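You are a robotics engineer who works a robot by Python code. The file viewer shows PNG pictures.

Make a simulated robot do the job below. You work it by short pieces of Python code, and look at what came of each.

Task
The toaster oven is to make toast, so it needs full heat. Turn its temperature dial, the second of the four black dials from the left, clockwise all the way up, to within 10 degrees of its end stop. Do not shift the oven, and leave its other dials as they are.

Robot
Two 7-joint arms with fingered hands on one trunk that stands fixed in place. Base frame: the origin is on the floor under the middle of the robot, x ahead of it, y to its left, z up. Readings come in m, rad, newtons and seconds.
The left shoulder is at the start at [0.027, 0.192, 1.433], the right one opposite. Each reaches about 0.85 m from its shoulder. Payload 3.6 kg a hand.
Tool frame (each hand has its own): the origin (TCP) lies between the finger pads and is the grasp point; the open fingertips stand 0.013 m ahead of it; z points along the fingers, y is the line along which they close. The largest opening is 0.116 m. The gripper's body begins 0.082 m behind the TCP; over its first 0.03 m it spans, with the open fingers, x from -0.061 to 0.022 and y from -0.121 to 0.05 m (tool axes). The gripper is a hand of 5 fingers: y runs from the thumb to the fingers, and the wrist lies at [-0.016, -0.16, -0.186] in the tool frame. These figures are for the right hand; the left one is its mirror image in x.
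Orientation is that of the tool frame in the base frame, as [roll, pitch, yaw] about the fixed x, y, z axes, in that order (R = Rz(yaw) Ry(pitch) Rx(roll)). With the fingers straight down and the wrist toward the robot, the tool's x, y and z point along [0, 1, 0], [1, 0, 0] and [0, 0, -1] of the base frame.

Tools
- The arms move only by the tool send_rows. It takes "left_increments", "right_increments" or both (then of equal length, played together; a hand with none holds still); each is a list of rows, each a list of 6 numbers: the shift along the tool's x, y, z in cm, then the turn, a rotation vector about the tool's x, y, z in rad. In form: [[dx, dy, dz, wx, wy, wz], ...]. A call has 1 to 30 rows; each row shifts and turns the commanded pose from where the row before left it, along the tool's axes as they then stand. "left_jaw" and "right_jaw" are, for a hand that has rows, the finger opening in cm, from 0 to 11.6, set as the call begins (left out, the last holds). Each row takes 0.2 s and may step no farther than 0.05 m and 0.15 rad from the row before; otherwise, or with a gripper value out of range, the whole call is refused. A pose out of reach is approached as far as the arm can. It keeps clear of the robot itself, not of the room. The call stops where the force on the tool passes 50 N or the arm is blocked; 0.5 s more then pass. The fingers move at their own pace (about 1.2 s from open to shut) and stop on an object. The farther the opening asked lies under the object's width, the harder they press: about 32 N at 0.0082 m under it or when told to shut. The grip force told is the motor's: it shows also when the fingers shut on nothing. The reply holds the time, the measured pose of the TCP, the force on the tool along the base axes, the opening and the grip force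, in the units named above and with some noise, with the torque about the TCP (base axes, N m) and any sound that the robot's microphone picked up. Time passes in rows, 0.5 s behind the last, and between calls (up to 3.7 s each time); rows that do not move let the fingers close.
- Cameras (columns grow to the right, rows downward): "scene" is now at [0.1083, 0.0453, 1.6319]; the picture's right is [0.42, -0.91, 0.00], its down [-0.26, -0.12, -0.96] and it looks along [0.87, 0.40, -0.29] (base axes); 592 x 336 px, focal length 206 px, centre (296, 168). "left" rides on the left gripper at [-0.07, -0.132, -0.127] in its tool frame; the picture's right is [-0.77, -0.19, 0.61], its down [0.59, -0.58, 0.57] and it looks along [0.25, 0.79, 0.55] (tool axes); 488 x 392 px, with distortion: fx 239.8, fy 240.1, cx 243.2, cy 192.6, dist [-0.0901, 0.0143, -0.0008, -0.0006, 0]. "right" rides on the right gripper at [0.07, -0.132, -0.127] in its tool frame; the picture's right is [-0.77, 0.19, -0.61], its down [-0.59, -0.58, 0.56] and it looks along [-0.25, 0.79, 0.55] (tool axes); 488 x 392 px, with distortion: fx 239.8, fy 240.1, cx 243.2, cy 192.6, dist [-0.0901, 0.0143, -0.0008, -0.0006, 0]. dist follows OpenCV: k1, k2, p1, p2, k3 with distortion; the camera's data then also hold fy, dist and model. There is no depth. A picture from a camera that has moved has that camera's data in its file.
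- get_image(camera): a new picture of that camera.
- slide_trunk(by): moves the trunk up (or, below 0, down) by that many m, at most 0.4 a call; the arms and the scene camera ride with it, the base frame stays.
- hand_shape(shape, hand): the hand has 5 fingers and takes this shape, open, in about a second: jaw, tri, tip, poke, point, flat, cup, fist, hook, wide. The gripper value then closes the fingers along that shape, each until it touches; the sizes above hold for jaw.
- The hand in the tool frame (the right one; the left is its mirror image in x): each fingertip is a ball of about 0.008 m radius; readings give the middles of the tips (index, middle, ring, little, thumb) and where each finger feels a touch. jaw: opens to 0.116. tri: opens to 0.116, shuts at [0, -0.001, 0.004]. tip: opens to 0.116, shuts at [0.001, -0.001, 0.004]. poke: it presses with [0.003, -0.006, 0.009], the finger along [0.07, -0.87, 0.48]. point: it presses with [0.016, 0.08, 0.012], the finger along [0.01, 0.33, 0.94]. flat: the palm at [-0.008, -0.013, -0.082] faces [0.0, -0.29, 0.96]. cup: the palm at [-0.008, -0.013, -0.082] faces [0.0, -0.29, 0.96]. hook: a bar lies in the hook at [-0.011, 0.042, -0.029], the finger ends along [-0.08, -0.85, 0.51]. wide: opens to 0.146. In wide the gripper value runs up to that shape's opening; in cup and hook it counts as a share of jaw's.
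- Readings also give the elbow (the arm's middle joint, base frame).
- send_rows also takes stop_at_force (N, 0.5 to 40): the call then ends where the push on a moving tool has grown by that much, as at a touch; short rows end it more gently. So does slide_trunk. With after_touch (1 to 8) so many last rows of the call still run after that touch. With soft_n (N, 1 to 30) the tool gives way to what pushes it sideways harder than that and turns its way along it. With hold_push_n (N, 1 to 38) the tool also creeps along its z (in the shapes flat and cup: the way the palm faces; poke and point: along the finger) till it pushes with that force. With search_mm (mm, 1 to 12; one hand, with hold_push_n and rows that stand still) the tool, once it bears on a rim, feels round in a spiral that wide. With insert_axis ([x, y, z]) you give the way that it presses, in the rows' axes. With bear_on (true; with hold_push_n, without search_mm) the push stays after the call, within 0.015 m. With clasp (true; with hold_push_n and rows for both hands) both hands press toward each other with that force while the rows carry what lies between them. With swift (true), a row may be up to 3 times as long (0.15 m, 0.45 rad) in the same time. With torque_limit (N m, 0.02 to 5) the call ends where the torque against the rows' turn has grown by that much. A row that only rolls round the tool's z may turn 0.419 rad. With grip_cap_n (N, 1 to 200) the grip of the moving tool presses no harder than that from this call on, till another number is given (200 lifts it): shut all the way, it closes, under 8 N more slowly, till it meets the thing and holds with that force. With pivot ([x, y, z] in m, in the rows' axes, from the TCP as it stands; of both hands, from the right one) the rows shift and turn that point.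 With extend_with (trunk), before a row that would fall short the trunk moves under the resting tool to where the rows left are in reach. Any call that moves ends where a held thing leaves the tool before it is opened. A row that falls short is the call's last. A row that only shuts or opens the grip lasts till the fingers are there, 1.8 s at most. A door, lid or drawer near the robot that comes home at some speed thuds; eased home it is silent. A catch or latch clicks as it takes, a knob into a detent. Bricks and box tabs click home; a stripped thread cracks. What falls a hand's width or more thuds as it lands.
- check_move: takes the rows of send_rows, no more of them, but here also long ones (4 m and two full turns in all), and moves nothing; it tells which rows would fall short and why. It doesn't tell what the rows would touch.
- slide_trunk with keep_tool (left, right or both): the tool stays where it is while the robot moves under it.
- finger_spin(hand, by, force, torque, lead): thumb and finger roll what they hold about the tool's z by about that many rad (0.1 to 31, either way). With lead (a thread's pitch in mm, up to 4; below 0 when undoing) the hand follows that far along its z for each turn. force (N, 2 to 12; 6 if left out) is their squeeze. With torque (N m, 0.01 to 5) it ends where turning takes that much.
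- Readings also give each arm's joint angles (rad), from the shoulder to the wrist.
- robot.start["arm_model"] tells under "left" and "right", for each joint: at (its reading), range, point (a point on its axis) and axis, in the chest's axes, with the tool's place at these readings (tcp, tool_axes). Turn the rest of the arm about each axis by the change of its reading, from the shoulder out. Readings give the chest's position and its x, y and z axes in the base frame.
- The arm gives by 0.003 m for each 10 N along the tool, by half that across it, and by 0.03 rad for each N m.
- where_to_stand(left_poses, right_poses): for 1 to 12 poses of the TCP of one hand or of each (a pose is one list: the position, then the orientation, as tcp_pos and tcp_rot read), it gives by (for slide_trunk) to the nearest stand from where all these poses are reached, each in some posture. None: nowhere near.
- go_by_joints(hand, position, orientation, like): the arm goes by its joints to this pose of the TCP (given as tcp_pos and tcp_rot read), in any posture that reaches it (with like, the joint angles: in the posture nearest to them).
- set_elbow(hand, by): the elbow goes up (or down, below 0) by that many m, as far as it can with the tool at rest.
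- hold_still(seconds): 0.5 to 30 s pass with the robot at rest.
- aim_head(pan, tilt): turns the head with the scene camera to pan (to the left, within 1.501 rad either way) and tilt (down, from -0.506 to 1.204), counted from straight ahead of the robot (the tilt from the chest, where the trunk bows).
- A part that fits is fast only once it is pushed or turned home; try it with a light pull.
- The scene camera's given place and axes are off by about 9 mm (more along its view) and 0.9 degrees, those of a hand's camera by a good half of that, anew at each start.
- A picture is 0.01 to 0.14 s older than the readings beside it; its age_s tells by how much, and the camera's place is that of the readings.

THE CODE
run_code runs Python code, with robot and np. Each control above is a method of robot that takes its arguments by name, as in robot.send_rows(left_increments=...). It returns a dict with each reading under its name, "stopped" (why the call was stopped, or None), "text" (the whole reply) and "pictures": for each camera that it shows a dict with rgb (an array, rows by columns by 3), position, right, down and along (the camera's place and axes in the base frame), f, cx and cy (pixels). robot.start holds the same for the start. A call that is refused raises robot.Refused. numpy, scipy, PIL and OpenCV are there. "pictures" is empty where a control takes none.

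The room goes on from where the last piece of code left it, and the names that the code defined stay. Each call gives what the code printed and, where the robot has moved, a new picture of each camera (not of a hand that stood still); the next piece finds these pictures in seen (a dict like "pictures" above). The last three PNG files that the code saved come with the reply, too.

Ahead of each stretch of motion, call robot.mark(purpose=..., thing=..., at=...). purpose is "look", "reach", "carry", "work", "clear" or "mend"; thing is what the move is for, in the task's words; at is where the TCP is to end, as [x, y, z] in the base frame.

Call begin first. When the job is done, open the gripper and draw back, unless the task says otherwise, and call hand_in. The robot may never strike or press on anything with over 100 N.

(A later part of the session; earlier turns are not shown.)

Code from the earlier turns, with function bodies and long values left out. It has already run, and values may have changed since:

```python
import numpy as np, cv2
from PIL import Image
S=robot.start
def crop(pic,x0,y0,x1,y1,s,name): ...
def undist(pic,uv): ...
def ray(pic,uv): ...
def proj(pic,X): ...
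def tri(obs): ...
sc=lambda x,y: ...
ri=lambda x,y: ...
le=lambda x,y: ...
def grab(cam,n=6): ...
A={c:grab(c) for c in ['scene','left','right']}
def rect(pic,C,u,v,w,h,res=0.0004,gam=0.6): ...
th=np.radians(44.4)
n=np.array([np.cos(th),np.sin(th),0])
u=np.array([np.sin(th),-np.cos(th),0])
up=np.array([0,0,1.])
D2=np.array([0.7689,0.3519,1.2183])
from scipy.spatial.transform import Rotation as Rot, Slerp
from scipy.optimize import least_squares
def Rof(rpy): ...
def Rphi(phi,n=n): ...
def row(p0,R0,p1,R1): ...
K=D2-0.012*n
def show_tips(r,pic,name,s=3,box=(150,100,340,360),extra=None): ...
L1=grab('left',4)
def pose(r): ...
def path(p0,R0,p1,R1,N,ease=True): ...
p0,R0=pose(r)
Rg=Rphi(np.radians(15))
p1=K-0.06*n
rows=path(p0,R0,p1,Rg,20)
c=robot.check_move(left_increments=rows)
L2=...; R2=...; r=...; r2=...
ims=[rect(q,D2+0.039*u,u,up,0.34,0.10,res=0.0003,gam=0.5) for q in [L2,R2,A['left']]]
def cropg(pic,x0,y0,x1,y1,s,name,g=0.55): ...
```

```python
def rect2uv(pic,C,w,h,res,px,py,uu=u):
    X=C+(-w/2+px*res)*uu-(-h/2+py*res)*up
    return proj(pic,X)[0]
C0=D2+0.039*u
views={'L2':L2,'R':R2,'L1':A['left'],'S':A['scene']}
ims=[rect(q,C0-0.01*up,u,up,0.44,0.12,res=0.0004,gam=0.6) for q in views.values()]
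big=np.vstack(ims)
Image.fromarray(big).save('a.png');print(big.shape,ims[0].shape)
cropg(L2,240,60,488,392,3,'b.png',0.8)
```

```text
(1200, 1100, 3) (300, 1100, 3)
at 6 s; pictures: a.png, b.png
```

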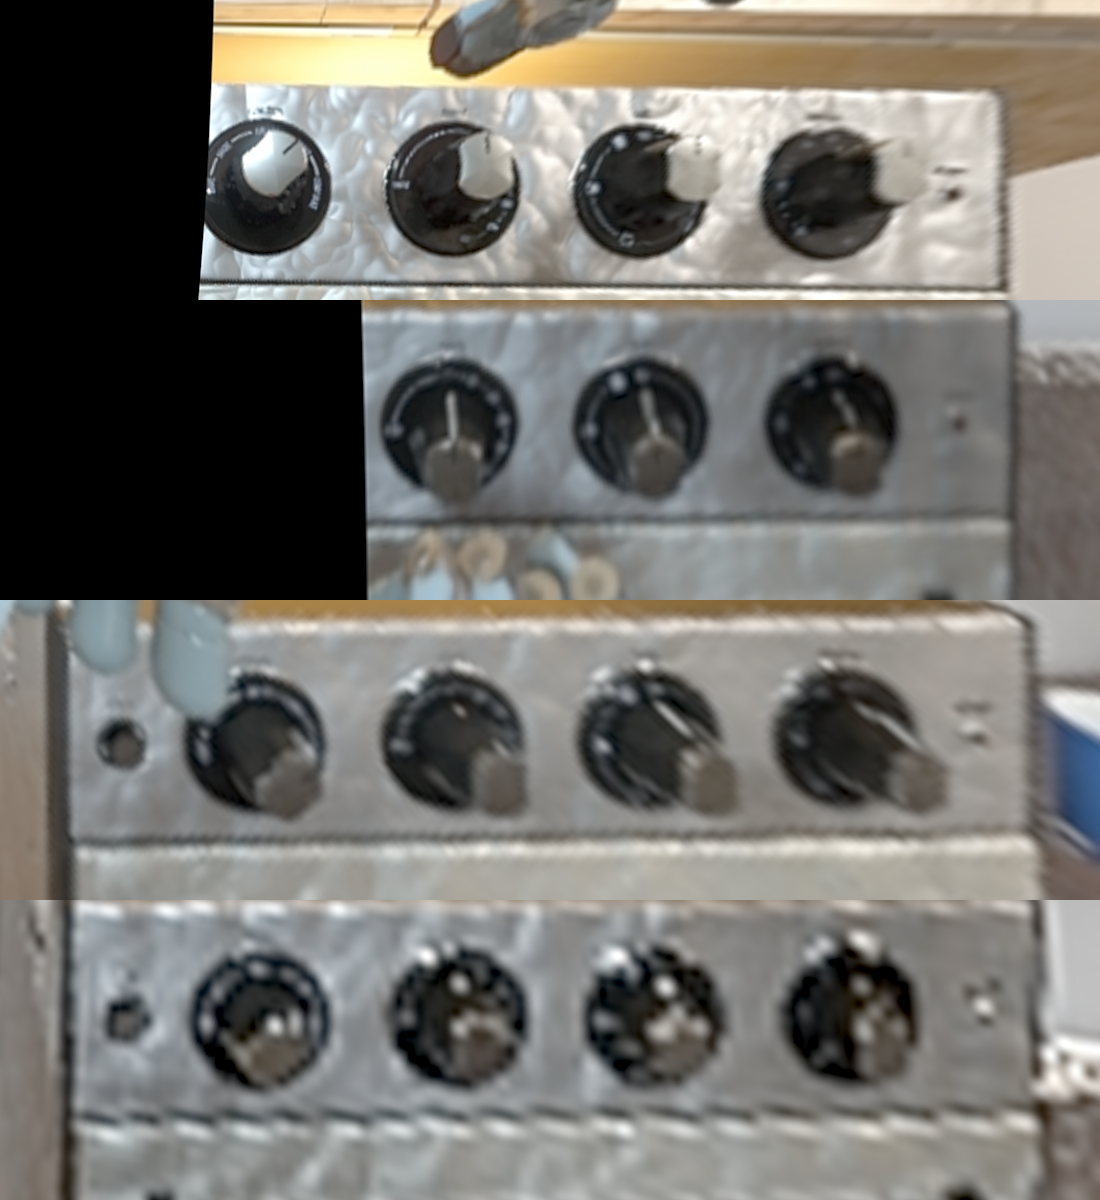

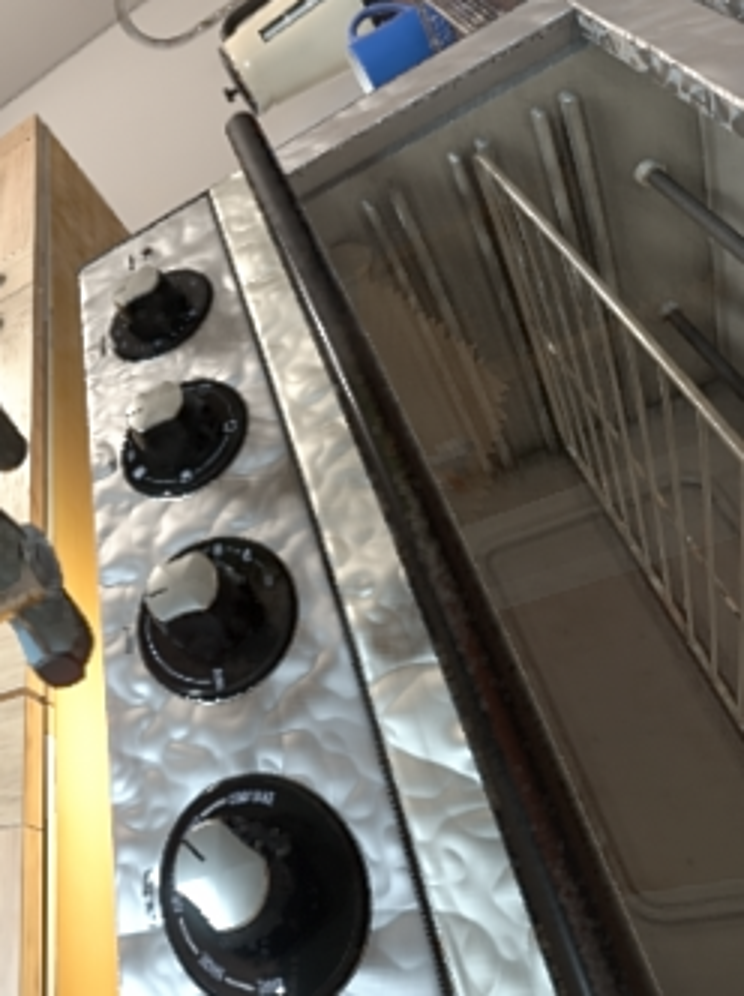

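```python
Cc=C0-0.01*up
def m(view,px,py):
    k=list(views).index(view)
    return rect2uv(views[view],Cc,0.44,0.12,0.0004,px,py-300*k)
obs=[]
def add(view,name,px,py,s=0.5): obs.append((view,name,m(view,px,py),s))
for v,L in {'L2':{'d1':(265,187),'d2':(453,189),'d3':(640,191),'d4':(828,192),'k1':(276,162),'k2':(487,165),'k3':(694,168),'k4':(902,171),'TR':(1003,92),'SR':(1003,290),'led':(953,193)},
 'R':{'d2':(449,425),'d3':(641,425),'d4':(832,424),'k2':(454,472),'k3':(656,468),'k4':(857,463),'TR':(1012,305),'SR':(1010,519),'led':(958,423)},
 'L1':{'d1':(256,740),'d2':(454,739),'d3':(650,738),'d4':(844,735),'k1':(288,783),'k2':(498,783),'k3':(708,783),'k4':(917,783),'TR':(1028,618),'SR':(1034,835),'btn':(119,741)},
 'S':{'d1':(261,1019),'d2':(459,1018),'d3':(655,1017),'d4':(851,1013),'btn':(125,1018)}}.items():
    for k,(a,b) in L.items(): add(v,k,a,b,0.5 if k[0]=='d' else 0.8)
cam_of={'L2':0,'L1':0,'R':1,'S':2}
def adj(pic,e):
    M=np.stack([pic['right'],pic['down'],pic['along']],1)
    U,_,Vt=np.linalg.svd(M);M=U@Vt
    q=dict(pic);q['position']=np.array(pic['position'])+M@e[:3]
    M2=M@Rot.from_rotvec(e[3:]).as_matrix()
    q['right'],q['down'],q['along']=M2.T
    return q
def model(x):
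    c=x[:3];t=x[3];nn=np.array([np.cos(t),np.sin(t),0]);uu=np.array([np.sin(t),-np.cos(t),0])
    sp,h=x[4],x[5];Q={}
    for i in range(4):
        Q['d%d'%(i+1)]=c+(i-1)*sp*uu;Q['k%d'%(i+1)]=c+(i-1)*sp*uu-h*nn
    Q['TR']=c+x[6]*uu+x[7]*up+x[8]*nn;Q['SR']=c+x[6]*uu+x[9]*up+x[8]*nn
    Q['led']=c+x[10]*uu+x[11]*up;Q['btn']=c+x[12]*uu+x[13]*up
    return Q,nn,uu
def tipsW(r):
    p,R=pose(r);return np.array(r['left_fingertips'])@R.T+p
extra=[('L2',0,tipsW(r2)[0],np.array([130+442/4-.5,80+520/4-.5]),1.5),
       ('L2',0,tipsW(r2)[4],np.array([130+520/4-.5,80+795/4-.5]),2.0)]
def res(x,use_extra=True):
    Q,nn,uu=model(x);E=x[14:].reshape(3,6);out=[]
    V={v:adj(views[v],E[cam_of[v]]) for v in views}
    for v,k,uv,s in obs: out+=list((proj(V[v],Q[k])[0]-uv)/s)
    if use_extra:
        for v,ci,X,uv,s in extra: out+=list((proj(V[v],X)[0]-uv)/s)
    for i,(a,b) in enumerate([(0.0035,0.006),(0.0035,0.006),(0.006,0.01)]):
        out+=list(E[i,:3]/a)+list(E[i,3:]/b)
    return np.array(out)
x0=np.r_[D2,th,0.078,0.02,0.225,0.045,0.003,-0.04,0.2,0,-0.13,0,np.zeros(18)]
for ue in [False,True]:
    sol=least_squares(res,x0,args=(ue,));x=sol.x
    cov=np.linalg.inv(sol.jac.T@sol.jac)
    print('cost',sol.cost,'D2',x[:3].round(4),'+-',np.sqrt(np.diag(cov))[:3].round(4),'yaw',np.degrees(x[3]).round(2),'sp,h',x[4:6].round(4),x[6:14].round(4))
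    print(x[14:].reshape(3,6).round(4))
print(np.round(sol.fun,1))
cropg(R2,0,70,110,180,9,'a.png',0.7)
print(proj(adj(R2,x[20:26]),tipsW(r2)),proj(R2,tipsW(r2)))
```

```text
cost 9.12226737157307 D2 [0.785  0.3587 1.2009] +- [0.0027 0.0015 0.001 ] yaw 44.88 sp,h [0.0813 0.0224] [ 2.416e-01  4.680e-02  1.500e-03 -4.180e-02  2.169e-01 -1.000e-04
 -1.386e-01 -2.000e-04]
[[ 0.0004  0.0014 -0.0006 -0.0069 -0.0069 -0.    ]
 [ 0.0038  0.0029  0.0002 -0.0039  0.007   0.0006]
 [-0.0007  0.0029 -0.0014 -0.0075 -0.0012  0.0003]]
cost 10.221712729954584 D2 [0.7852 0.3584 1.201 ] +- [0.0015 0.0008 0.0007] yaw 44.9 sp,h [0.0813 0.0224] [ 2.417e-01  4.670e-02  1.500e-03 -4.190e-02  2.169e-01 -1.000e-04
 -1.386e-01 -2.000e-04]
[[ 0.      0.0013 -0.0002 -0.0066 -0.0058 -0.0006]
 [ 0.004   0.0029  0.0003 -0.0039  0.0073  0.0006]
 [-0.0006  0.0029 -0.0013 -0.0074 -0.001   0.0001]]
[-0.4  0.2 -0.4 -0.1 -0.5 -0.2  0.2  0.1  1.1  0.1  0.5  0.3  0.  -0.3
 -0.2 -0.1 -0.8  0.6  0.4 -0.1  0.3  0.1 -0.   0.3  0.1 -0.3  0.1 -0.5
 -0.5 -0.3 -0.1  0.3 -0.2  0.8  0.1  0.9  0.9 -0.4  0.2 -0.2  0.  -0.6
 -0.3  0.2 -0.4  0.3  0.1  0.5  0.7 -0.7  0.4 -0.5  0.1 -0.3 -0.  -0.4
  0.2  0.6 -0.5  0.4 -0.  -0.2  0.1 -0.  -0.1 -0.1  0.  -0.2  0.1  0.2
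 -0.3  0.3  0.2  0.9 -0.6 -0.9  0.   0.4 -0.  -1.1 -1.  -0.1  1.1  0.8
  0.1 -0.7  1.2  0.1 -0.1  0.5 -0.2 -0.7 -0.1  0. ]
[[ 51.47410498 128.62591981]
 [ -0.58444152 148.82369425]
 [-10.63102578 147.14247321]
 [-18.22945413 145.43500114]
 [-10.91099816 128.76207848]] [[ 56.7429662  131.69103555]
 [  5.54366277 152.12903625]
 [ -4.18640253 150.60751934]
 [-11.50716567 149.04443741]
 [ -4.77955108 132.04372239]]
at 6 s; pictures: a.png
```

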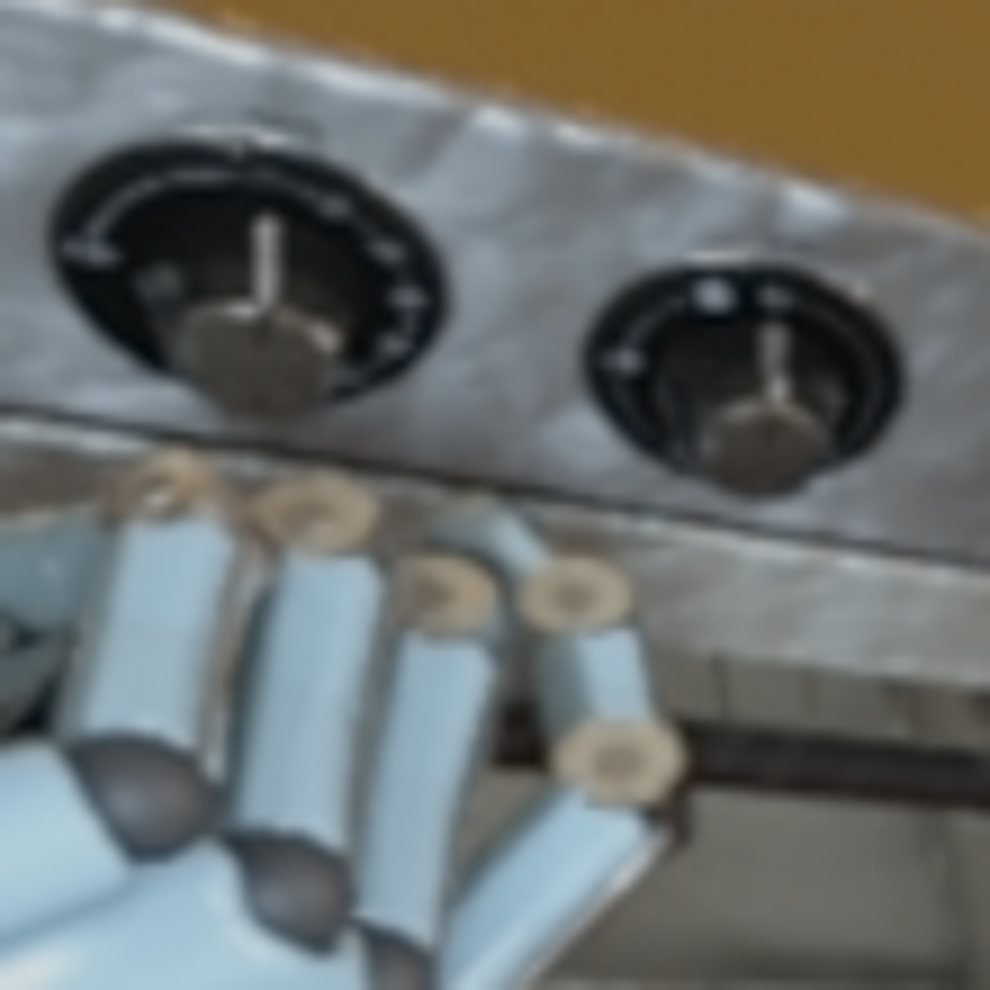

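```python
xf=x.copy();E=xf[14:].reshape(3,6)
Q,n,u=model(xf);D2=Q['d2']
Rg=Rphi(np.radians(10),n);T=D2-0.0175*n
p0,R0=pose(r2)
N=12;t=np.linspace(0,1,N+1)
sa=0.4*t+0.6*(0.5-0.5*np.cos(np.pi*t));sl=0.5-0.5*np.cos(np.pi*np.clip(t/0.6,0,1))
d=T-p0;da=(d@n)*n;dl=d-da
ps=p0+np.outer(sa,da)+np.outer(sl,dl)
Rs=Slerp([0,1],Rot.from_matrix([R0,Rg]))(np.clip(sl,0,1)).as_matrix()
rows=[[float(v) for v in row(ps[i],Rs[i],ps[i+1],Rs[i+1])] for i in range(N)]
c=robot.check_move(left_increments=rows);print(c['text'],T)
if 'every row is in reach' in c['text']:
    robot.mark(purpose="reach",thing="temperature dial",at=[float(v) for v in T])
    r=robot.send_rows(left_increments=rows,left_jaw=4.5,stop_at_force=6)
    print(r['text']);r3=r
    L3=adj(grab('left',6),E[0]);R3=adj(grab('right',6),E[1])
    show_tips(r,L3,'a.png',6,box=(170,160,330,320))
    cropg(R3,0,70,110,180,9,'b.png',0.7)
    print(pose(r)[0]-T)
```

```text
every row is in reach
left fingertips at the last pose, as now bent (base frame): [[0.799, 0.324, 1.208], [0.726, 0.332, 1.208], [0.714, 0.33, 1.222], [0.704, 0.327, 1.233], [0.749, 0.374, 1.196]] [0.77284326 0.34604498 1.2009711 ]
time: 9.5
left_tcp_pos: [0.7719, 0.345, 1.202]
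left_tcp_rot: [1.561, -1.388, 2.373]
left_ft_force: [-0.1, 0.0, 0.5]
left_wrist_torque: [0.04, 0.02, -0.01]
left_width: 0.0454
left_grip_force: 0.0
left_shape: tip
left_fingertips: [[0.0002, 0.0302, 0.004], [0.0095, -0.0195, -0.0409], [0.0253, -0.0273, -0.0513], [0.0373, -0.029, -0.0603], [-0.0007, -0.0326, 0.0049]]
left_joint angles: [0.661, 0.26, 0.333, 0.888, -1.079, 0.304, -0.293]
left_elbow: [0.2471, 0.2552, 1.2144]
right_tcp_pos: [0.6141, 0.0295, 1.4001]
right_tcp_rot: [-3.139, 0.001, 1.574]
right_ft_force: [0.1, -0.5, 1.0]
right_wrist_torque: [-0.01, -0.01, -0.01]
right_width: 0.1159
right_grip_force: 0.0
right_shape: jaw
right_fingertips: [[0.0093, 0.066, 0.0051], [-0.0098, 0.066, 0.0053], [-0.0279, 0.0656, 0.0004], [-0.0442, 0.066, -0.0202], [0.0002, -0.0674, 0.0037]]
right_joint angles: [1.717, 0.646, -1.162, 1.511, -2.138, 1.461, -1.916]
right_elbow: [0.3391, -0.2461, 1.5312]
left joints allow a turn about the tool's z of: [0.0, -0.349]
trunk travel left (down, up): [-0.625, 0.137]
chest position: [0.0026, 0.0004, 1.4321]
chest axes: [[1.0, 0.0, -0.0054], [0.0, 1.0, -0.0002], [0.0054, 0.0002, 1.0]]
head pan, tilt: [0.436, 0.291]
[-0.00094326 -0.00104498  0.0010289 ]
at 10 s; pictures: scene, left, a.png, b.png
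```

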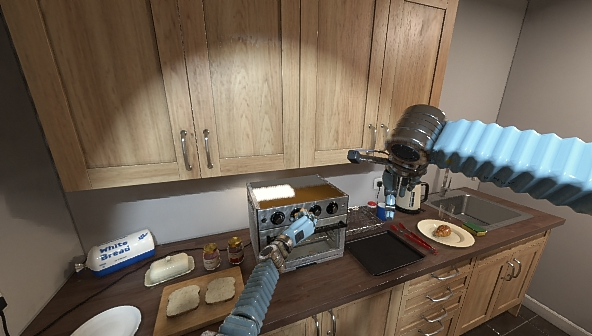

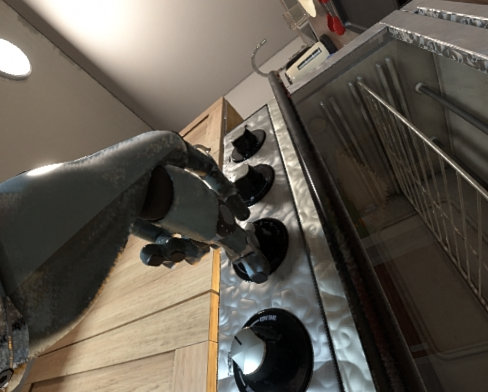

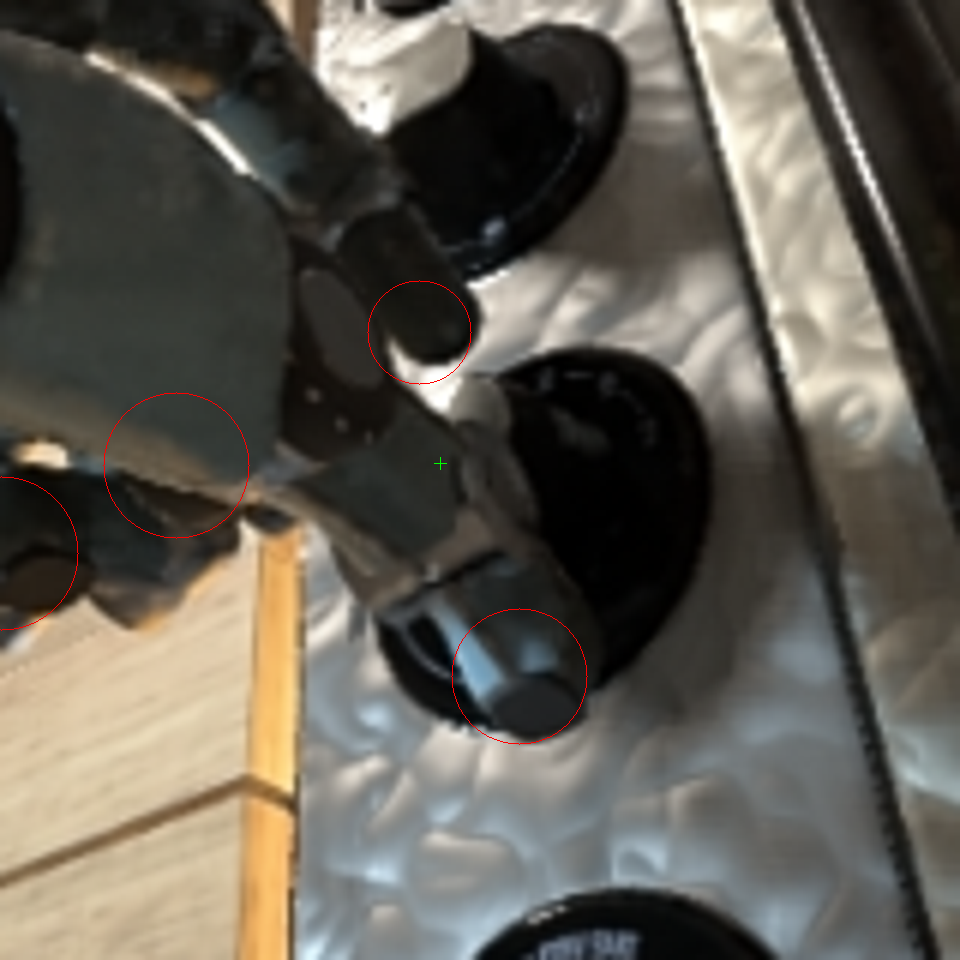

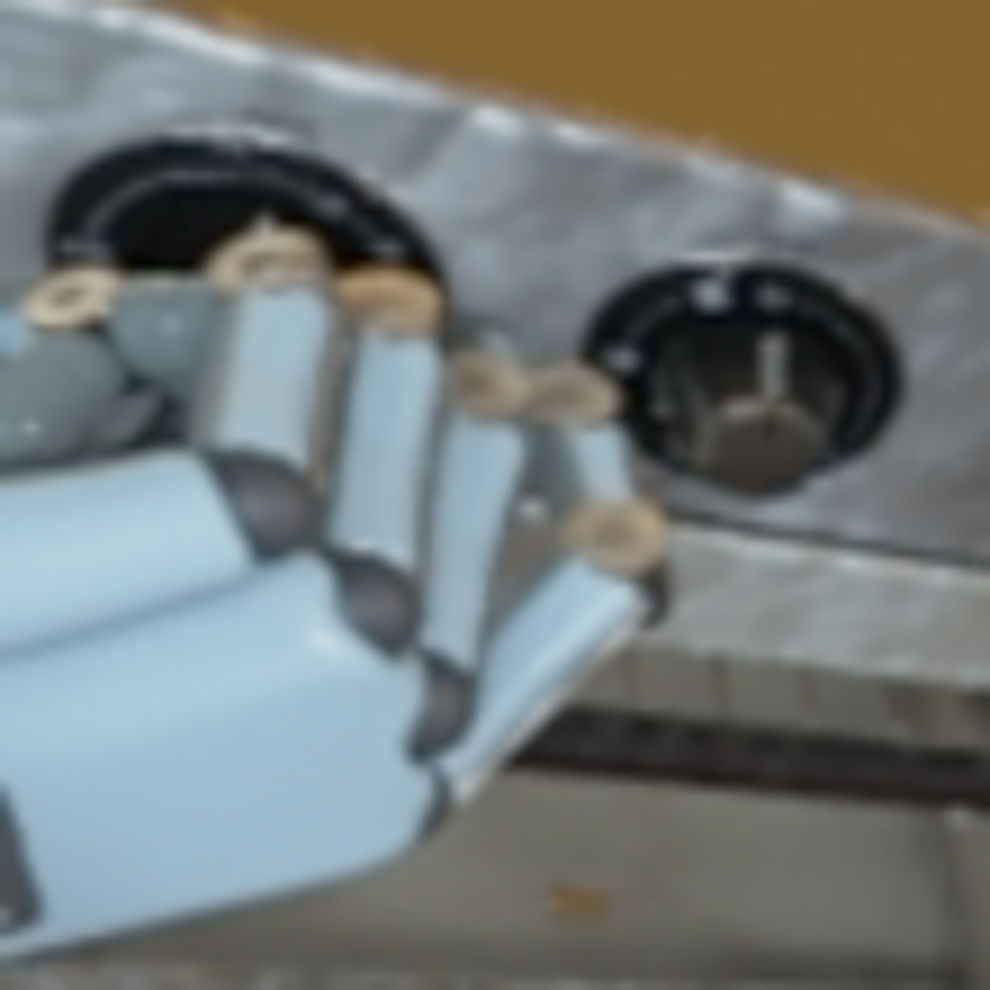

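```python
def overlay(pic,box,s,name,g=0.55,tips=None):
    x0,y0,x1,y1=box
    a=(255*(np.clip(np.asarray(pic['rgb'],float),0,255)/255)**g).astype(np.uint8)
    im=np.array(Image.fromarray(a).crop(box).resize(((x1-x0)*s,(y1-y0)*s),Image.BICUBIC))
    an=np.linspace(0,2*np.pi,60)
    for i in range(1,5):
        for key,rad,col in [('d',0.0285,(0,255,0)),('k',0.0135,(255,255,0))]:
            X=Q[key+str(i)]+rad*(np.outer(np.cos(an),u)+np.outer(np.sin(an),up))
            uv=(proj(pic,X)+.5-[x0,y0])*s
            cv2.polylines(im,[uv.astype(np.int32)],True,col,1)
    Image.fromarray(im).save(name)
overlay(L3,(200,120,330,392),4,'a.png')
overlay(adj(L2,E[0]),(250,120,380,392),4,'b.png')
p,R=pose(r3);print('knob face centre in tool',R.T@(Q['k2']-p),'axis',R.T@n)
```

```text
knob face centre in tool [-0.0009866  -0.00028912 -0.00347484] axis [-0.00335758  0.00836748  0.99995936]
at 10 s; pictures: a.png, b.png
```

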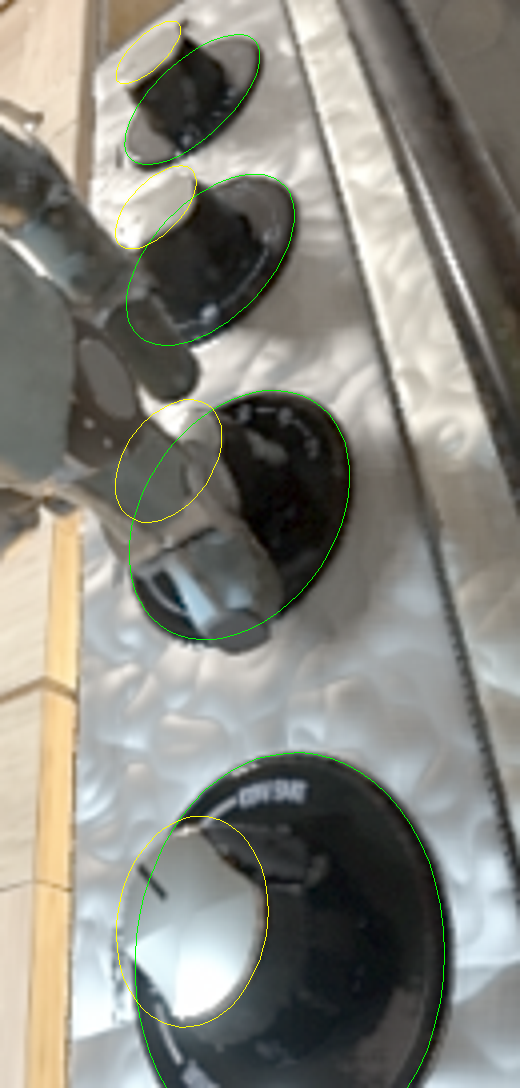

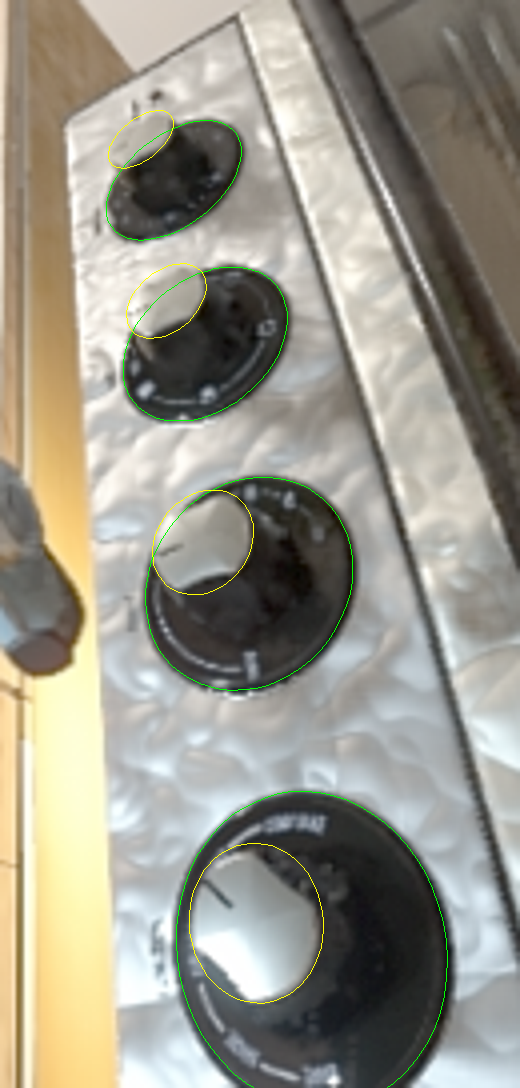

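```python
robot.mark(purpose="work",thing="temperature dial",at=[float(v) for v in T])
r=robot.finger_spin(hand='left',by=3.4,force=7)
print(r['text']);r4=r
L4=adj(grab('left',6),E[0]);R4=adj(grab('right',6),E[1])
cropg(L4,200,180,310,300,8,'a.png',0.5)
cropg(R4,0,70,110,180,9,'b.png',0.7)
```

```text
time: 30.8
left_tcp_pos: [0.7727, 0.3449, 1.2011]
left_tcp_rot: [1.56, -1.39, 2.373]
left_ft_force: [-1.2, -0.4, -0.5]
left_mean force: [-1.78, 0.84, 0.29]
left_wrist_torque: [-0.03, 0.03, -0.02]
left_width: 0.0299
left_grip_force: 0.1
left_shape: tip
left_fingertips: [[-0.0061, 0.0219, 0.0051], [0.011, -0.022, -0.032], [0.0248, -0.0266, -0.0543], [0.0374, -0.0283, -0.0645], [-0.0005, -0.0237, 0.0058]]
left_touch: [-, -, -, -, [-0.0012, -0.0156, 0.0081]]
left_joint angles: [0.663, 0.26, 0.335, 0.885, -1.075, 0.305, -0.298]
left_elbow: [0.2467, 0.2576, 1.2162]
right_tcp_pos: [0.6155, 0.0301, 1.4016]
right_tcp_rot: [-3.139, 0.001, 1.572]
right_ft_force: [-1.0, -0.2, -1.1]
right_mean force: [-0.05, 0.02, -0.05]
right_wrist_torque: [0.0, 0.01, 0.0]
right_width: 0.1159
right_grip_force: 0.1
right_shape: jaw
right_fingertips: [[0.0093, 0.066, 0.0051], [-0.0098, 0.066, 0.0053], [-0.0279, 0.0656, 0.0004], [-0.0442, 0.066, -0.0202], [0.0002, -0.0674, 0.0037]]
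right_joint angles: [1.717, 0.648, -1.164, 1.51, -2.138, 1.457, -1.916]
right_elbow: [0.3416, -0.2457, 1.5292]
trunk travel left (down, up): [-0.625, 0.137]
chest position: [0.0027, 0.0005, 1.4321]
chest axes: [[1.0, -0.0007, -0.0054], [0.0007, 1.0, -0.0003], [0.0054, 0.0003, 1.0]]
head pan, tilt: [0.436, 0.291]
fingers rolled: 3.002
strokes: 9
stopped: it turns too hard, or the strokes slip, at about 0.17 N m
at 31 s; pictures: scene, left, a.png, b.png
```

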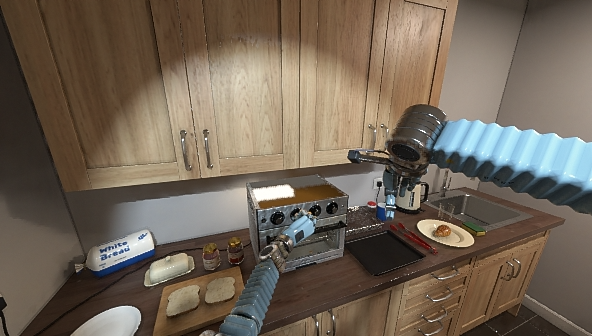

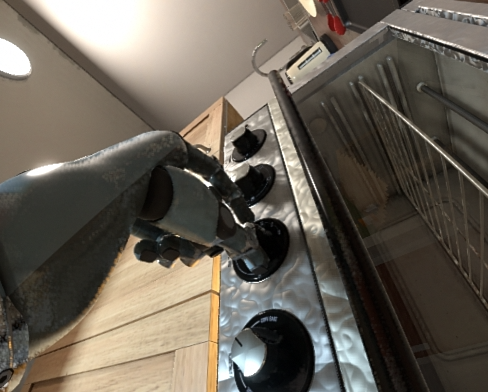

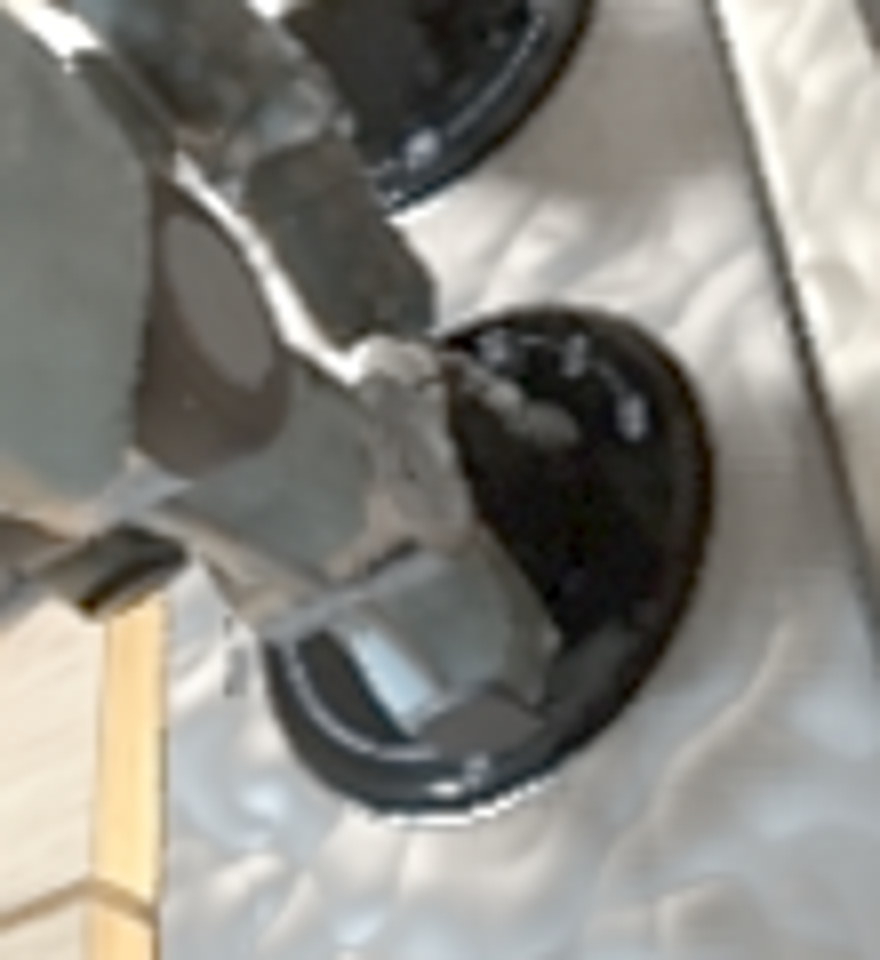

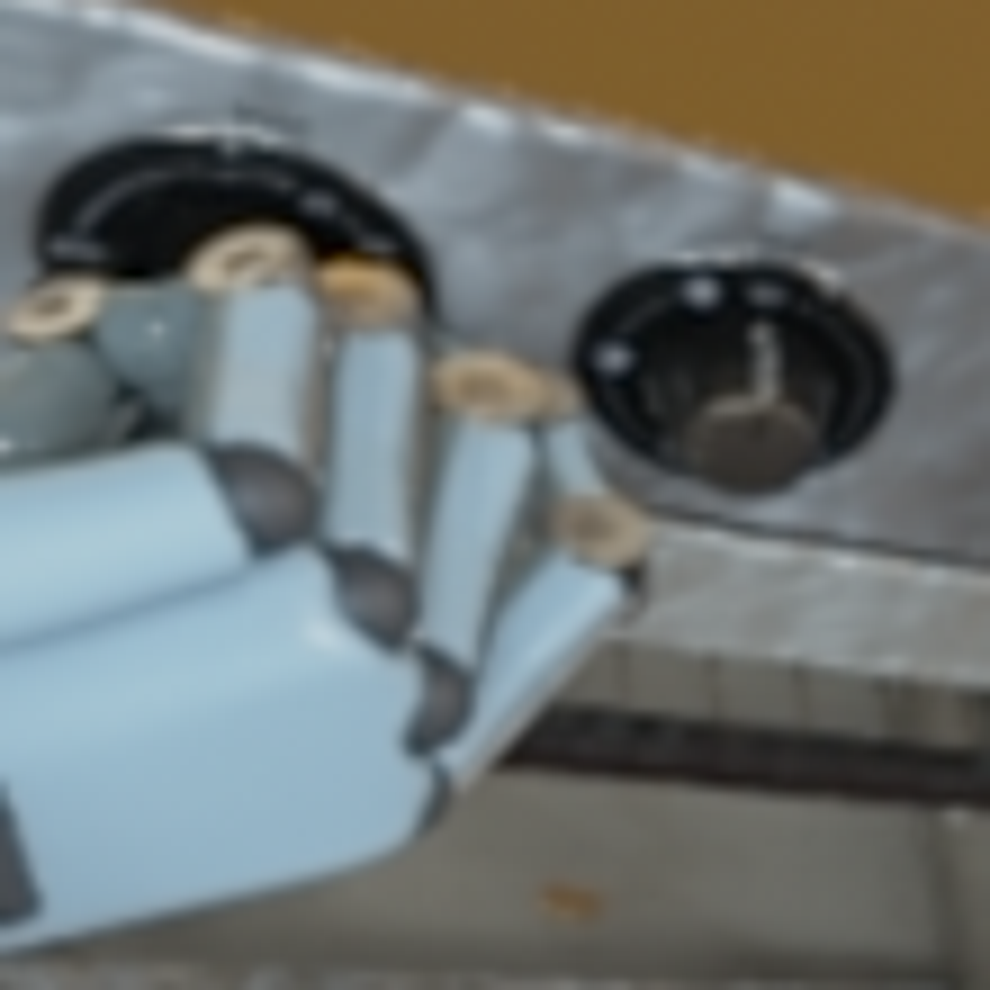

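```python
def angmarks(pic,box,s,name,angs,g=0.5):
    x0,y0,x1,y1=box
    a=(255*(np.clip(np.asarray(pic['rgb'],float),0,255)/255)**g).astype(np.uint8)
    im=np.array(Image.fromarray(a).crop(box).resize(((x1-x0)*s,(y1-y0)*s),Image.BICUBIC))
    for a_ in angs:
        d=np.sin(np.radians(a_))*u+np.cos(np.radians(a_))*up
        X=[Q['k2']+0.008*d,Q['k2']+0.0135*d,Q['d2']+0.016*d,Q['d2']+0.028*d]
        uv=(proj(pic,np.array(X))+.5-[x0,y0])*s
        cv2.polylines(im,[uv.astype(np.int32)],False,(0,255,0),1)
        cv2.putText(im,str(a_),tuple(int(v) for v in uv[-1]),0,0.6,(255,0,0),2)
    Image.fromarray(im).save(name)
angmarks(L4,(225,205,300,290),12,'a.png',[90,120,150,180,210,270])
angmarks(adj(L2,E[0]),(275,225,350,300),12,'b.png',[0,90,120,150,180,270])
ims=[rect(q,D2,u,up,0.08,0.08,res=0.00016,gam=0.5) for q in [adj(L2,E[0]),L3,L4,adj(R2,E[1])]]
Image.fromarray(np.vstack([np.hstack(ims[:2]),np.hstack(ims[2:])])).save('c.png')
```

```text
at 31 s; pictures: a.png, b.png, c.png
```

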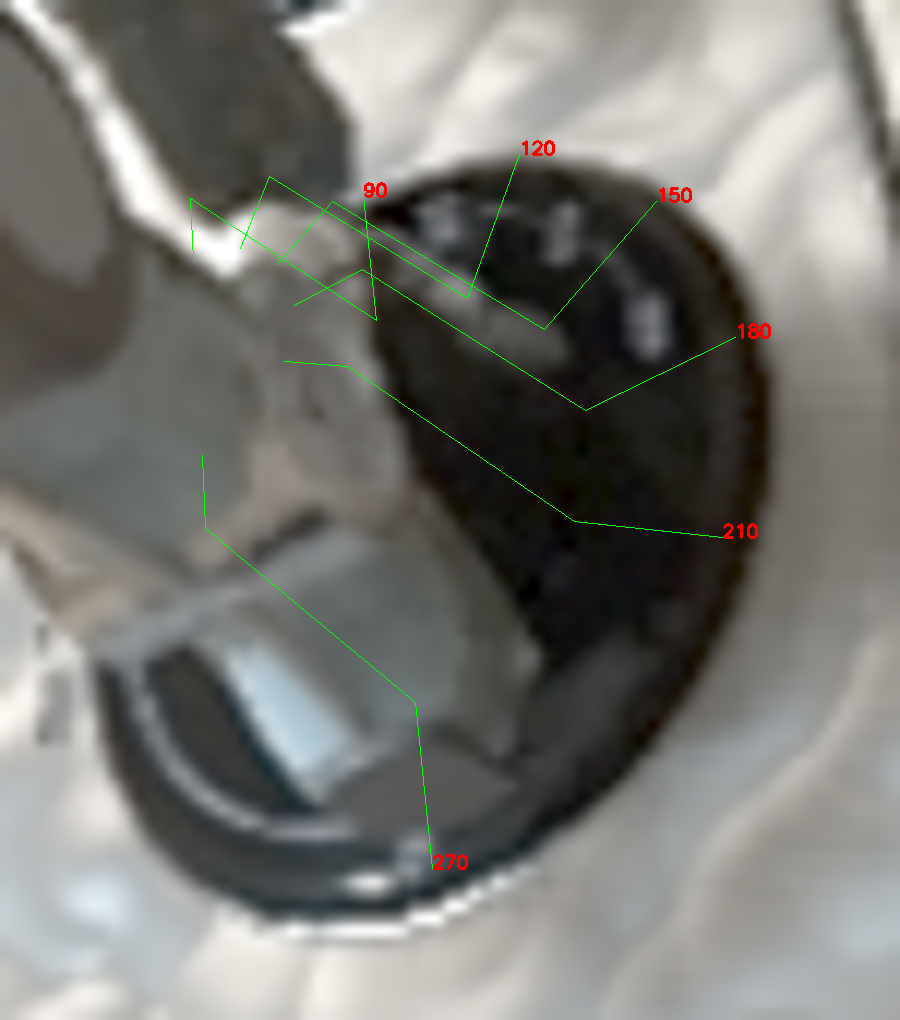

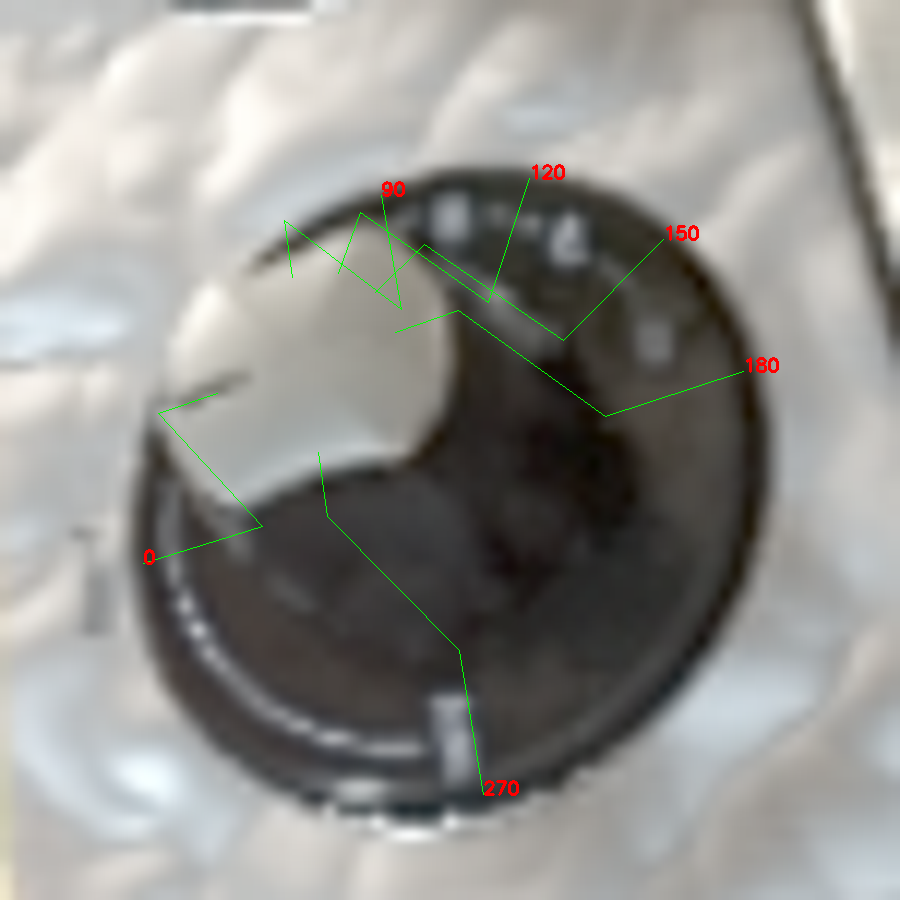

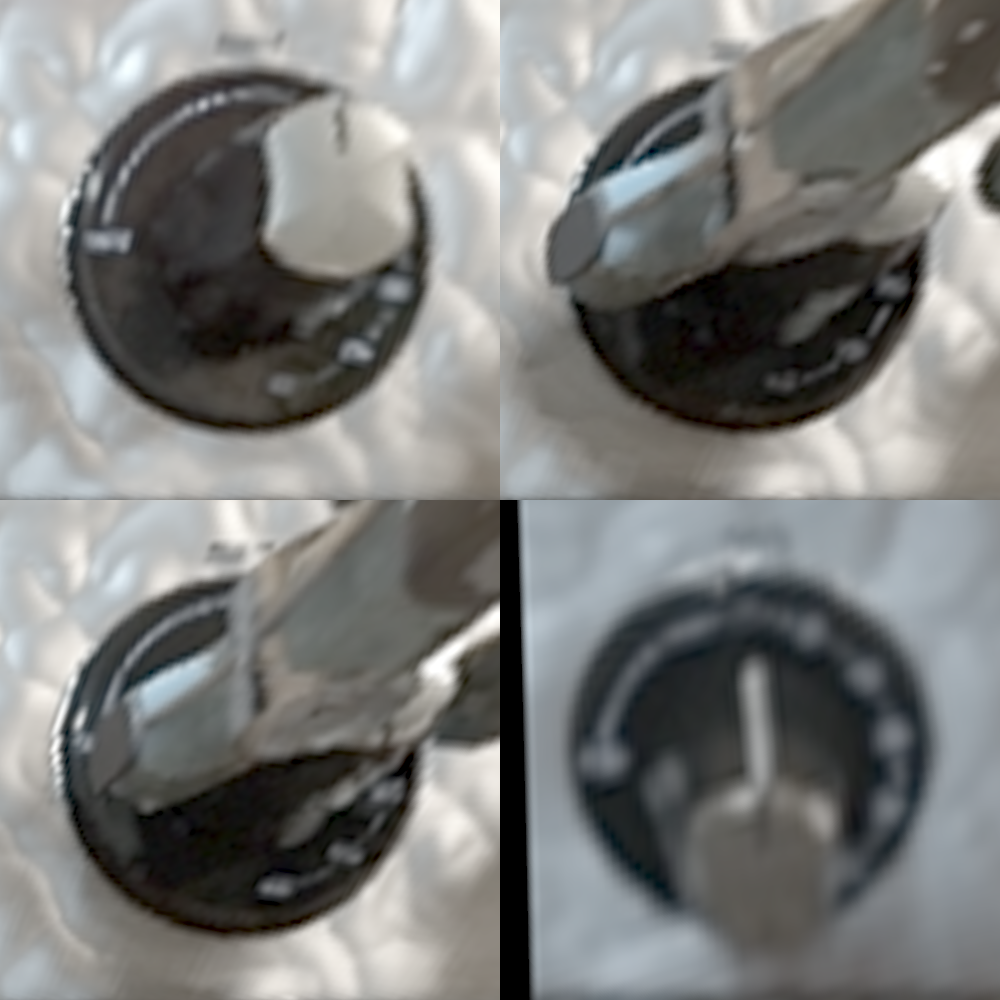

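```python
L4=adj(grab('left',16),E[0])
def cg(pic,box,s,g):
    x0,y0,x1,y1=box
    a=(255*(np.clip(np.asarray(pic['rgb'],float),0,255)/255)**g).astype(np.uint8)
    return np.array(Image.fromarray(a).crop(box).resize(((x1-x0)*s,(y1-y0)*s),Image.LANCZOS))
Image.fromarray(np.hstack([cg(L3,(235,210,285,260),12,0.6),cg(L4,(235,210,285,260),12,0.6)])).save('a.png')
ims=[rect(q,Q['k2'],u,up,0.05,0.05,res=0.0001,gam=0.7) for q in [adj(L2,E[0]),L3,L4]]
Image.fromarray(np.hstack(ims)).save('b.png')
print(robot.check_move(left_increments=[[0,0,0,0,0,0.05]]*10)['text'])
```

```text
every row is in reach
left fingertips at the last pose, as now bent (base frame): [[0.788, 0.335, 1.189], [0.736, 0.335, 1.219], [0.72, 0.318, 1.234], [0.715, 0.31, 1.246], [0.759, 0.365, 1.21]]
at 31 s; pictures: scene, a.png, b.png
```

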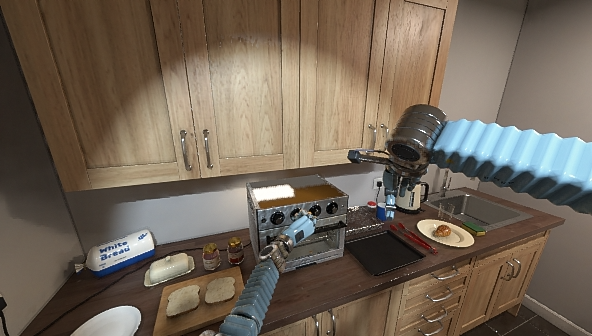

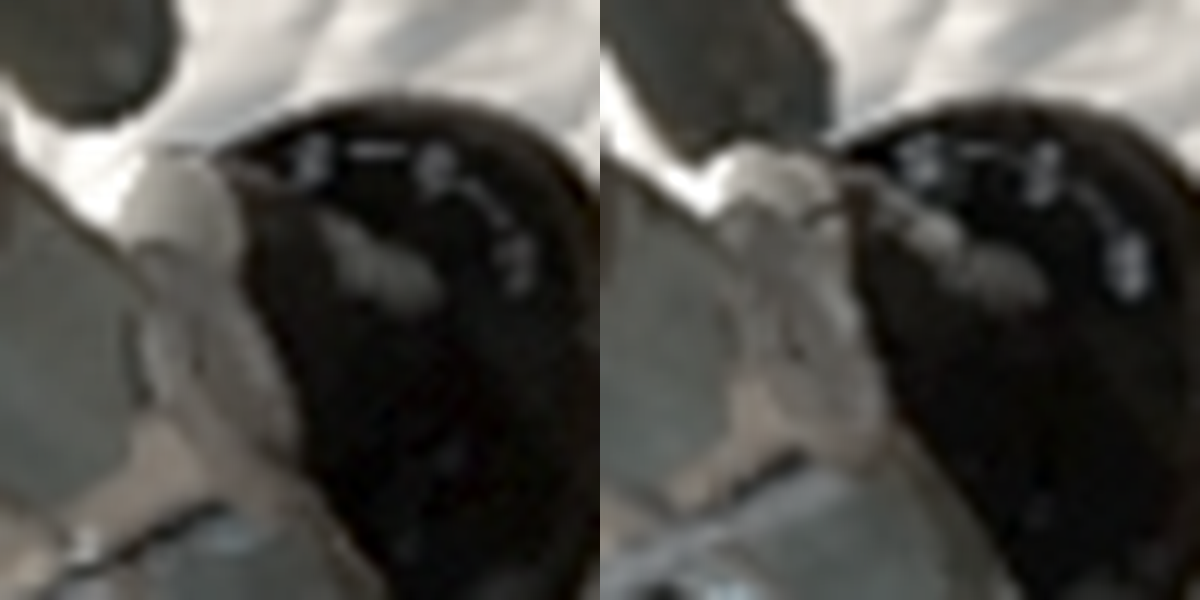

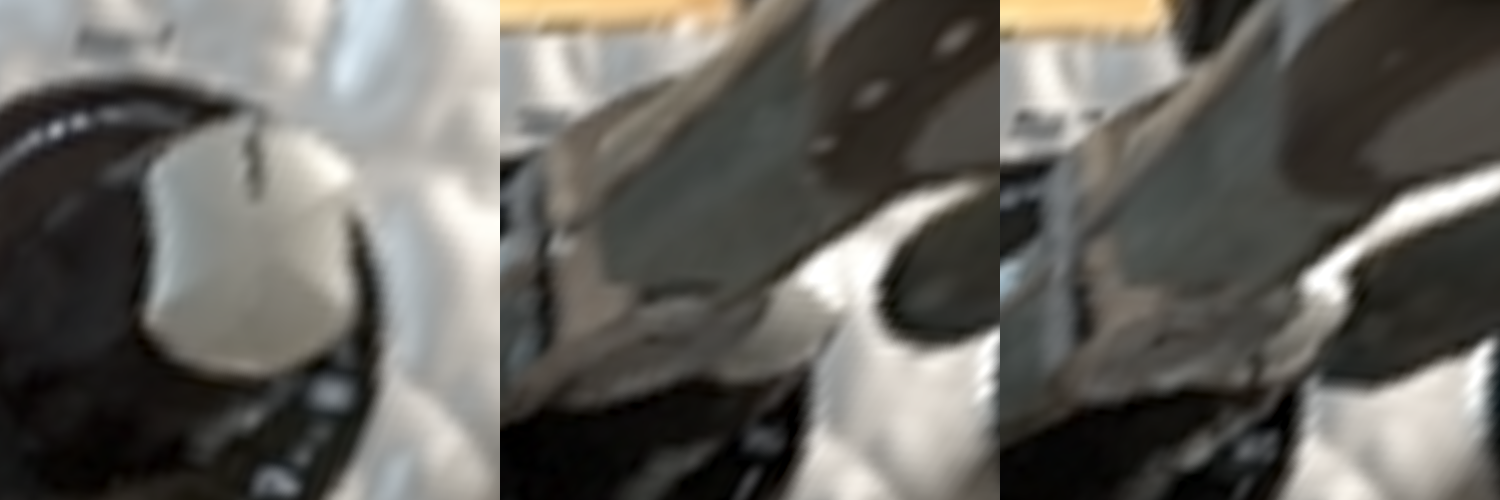

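```python
Tb=T-0.065*n
robot.mark(purpose="clear",thing="temperature dial",at=[float(v) for v in Tb])
rows=[[0,0,0,0,0,0]]+[[0,0,-d,0,0,0] for d in [0.3,0.8,1.2,1.4,1.3,1.0,0.5]]
r=robot.send_rows(left_increments=rows,left_jaw=5.2)
print(r['text']);r5=r
L5=adj(grab('left',10),E[0]);R5=adj(grab('right',6),E[1])
L2a=adj(L2,E[0])
Cm=D2+0.0406*u
Image.fromarray(np.vstack([rect(q,Cm-0.0224*n,u,up,0.30,0.07,res=0.00025,gam=0.6) for q in [L2a,L5,adj(R2,E[1]),R5]])).save('a.png')
ims=[rect(q,Q['k2'],u,up,0.05,0.05,res=0.0001,gam=0.8) for q in [L2a,L5]]
ims2=[rect(q,Q['d2'],u,up,0.07,0.07,res=0.00014,gam=0.5)[:500,:500] for q in [L2a,L5]]
Image.fromarray(np.vstack([np.hstack(ims),np.hstack(ims2)])).save('b.png')
```

```text
time: 33.2
left_tcp_pos: [0.7256, 0.2989, 1.2014]
left_tcp_rot: [1.56, -1.39, 2.373]
left_ft_force: [-0.1, -0.1, -0.1]
left_wrist_torque: [-0.07, -0.02, -0.02]
left_width: 0.0515
left_grip_force: 0.1
left_shape: tip
left_fingertips: [[-0.0004, 0.0327, 0.0047], [0.0095, -0.0197, -0.0398], [0.0253, -0.0272, -0.0509], [0.0359, -0.029, -0.0614], [-0.0003, -0.0334, 0.005]]
left_joint angles: [0.45, 0.312, 0.023, 1.255, -1.1, 0.024, -0.045]
left_elbow: [0.1921, 0.2747, 1.1792]
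right_tcp_pos: [0.6151, 0.0304, 1.4017]
right_tcp_rot: [-3.139, 0.001, 1.574]
right_ft_force: [-0.4, 0.0, 0.1]
right_wrist_torque: [-0.02, 0.0, 0.01]
right_width: 0.1159
right_grip_force: 0.1
right_shape: jaw
right_fingertips: [[0.0093, 0.066, 0.0051], [-0.0098, 0.066, 0.0053], [-0.0279, 0.0656, 0.0004], [-0.0442, 0.066, -0.0202], [0.0002, -0.0674, 0.0037]]
right_joint angles: [1.717, 0.646, -1.164, 1.51, -2.136, 1.457, -1.918]
right_elbow: [0.3416, -0.2457, 1.5292]
left joints allow a turn about the tool's z of: [0.0, 0.0]
trunk travel left (down, up): [-0.625, 0.137]
chest position: [0.0024, 0.0004, 1.4321]
chest axes: [[1.0, 0.0, -0.0052], [0.0, 1.0, -0.0002], [0.0052, 0.0002, 1.0]]
head pan, tilt: [0.436, 0.291]
at 33 s; pictures: scene, left, a.png, b.png
```

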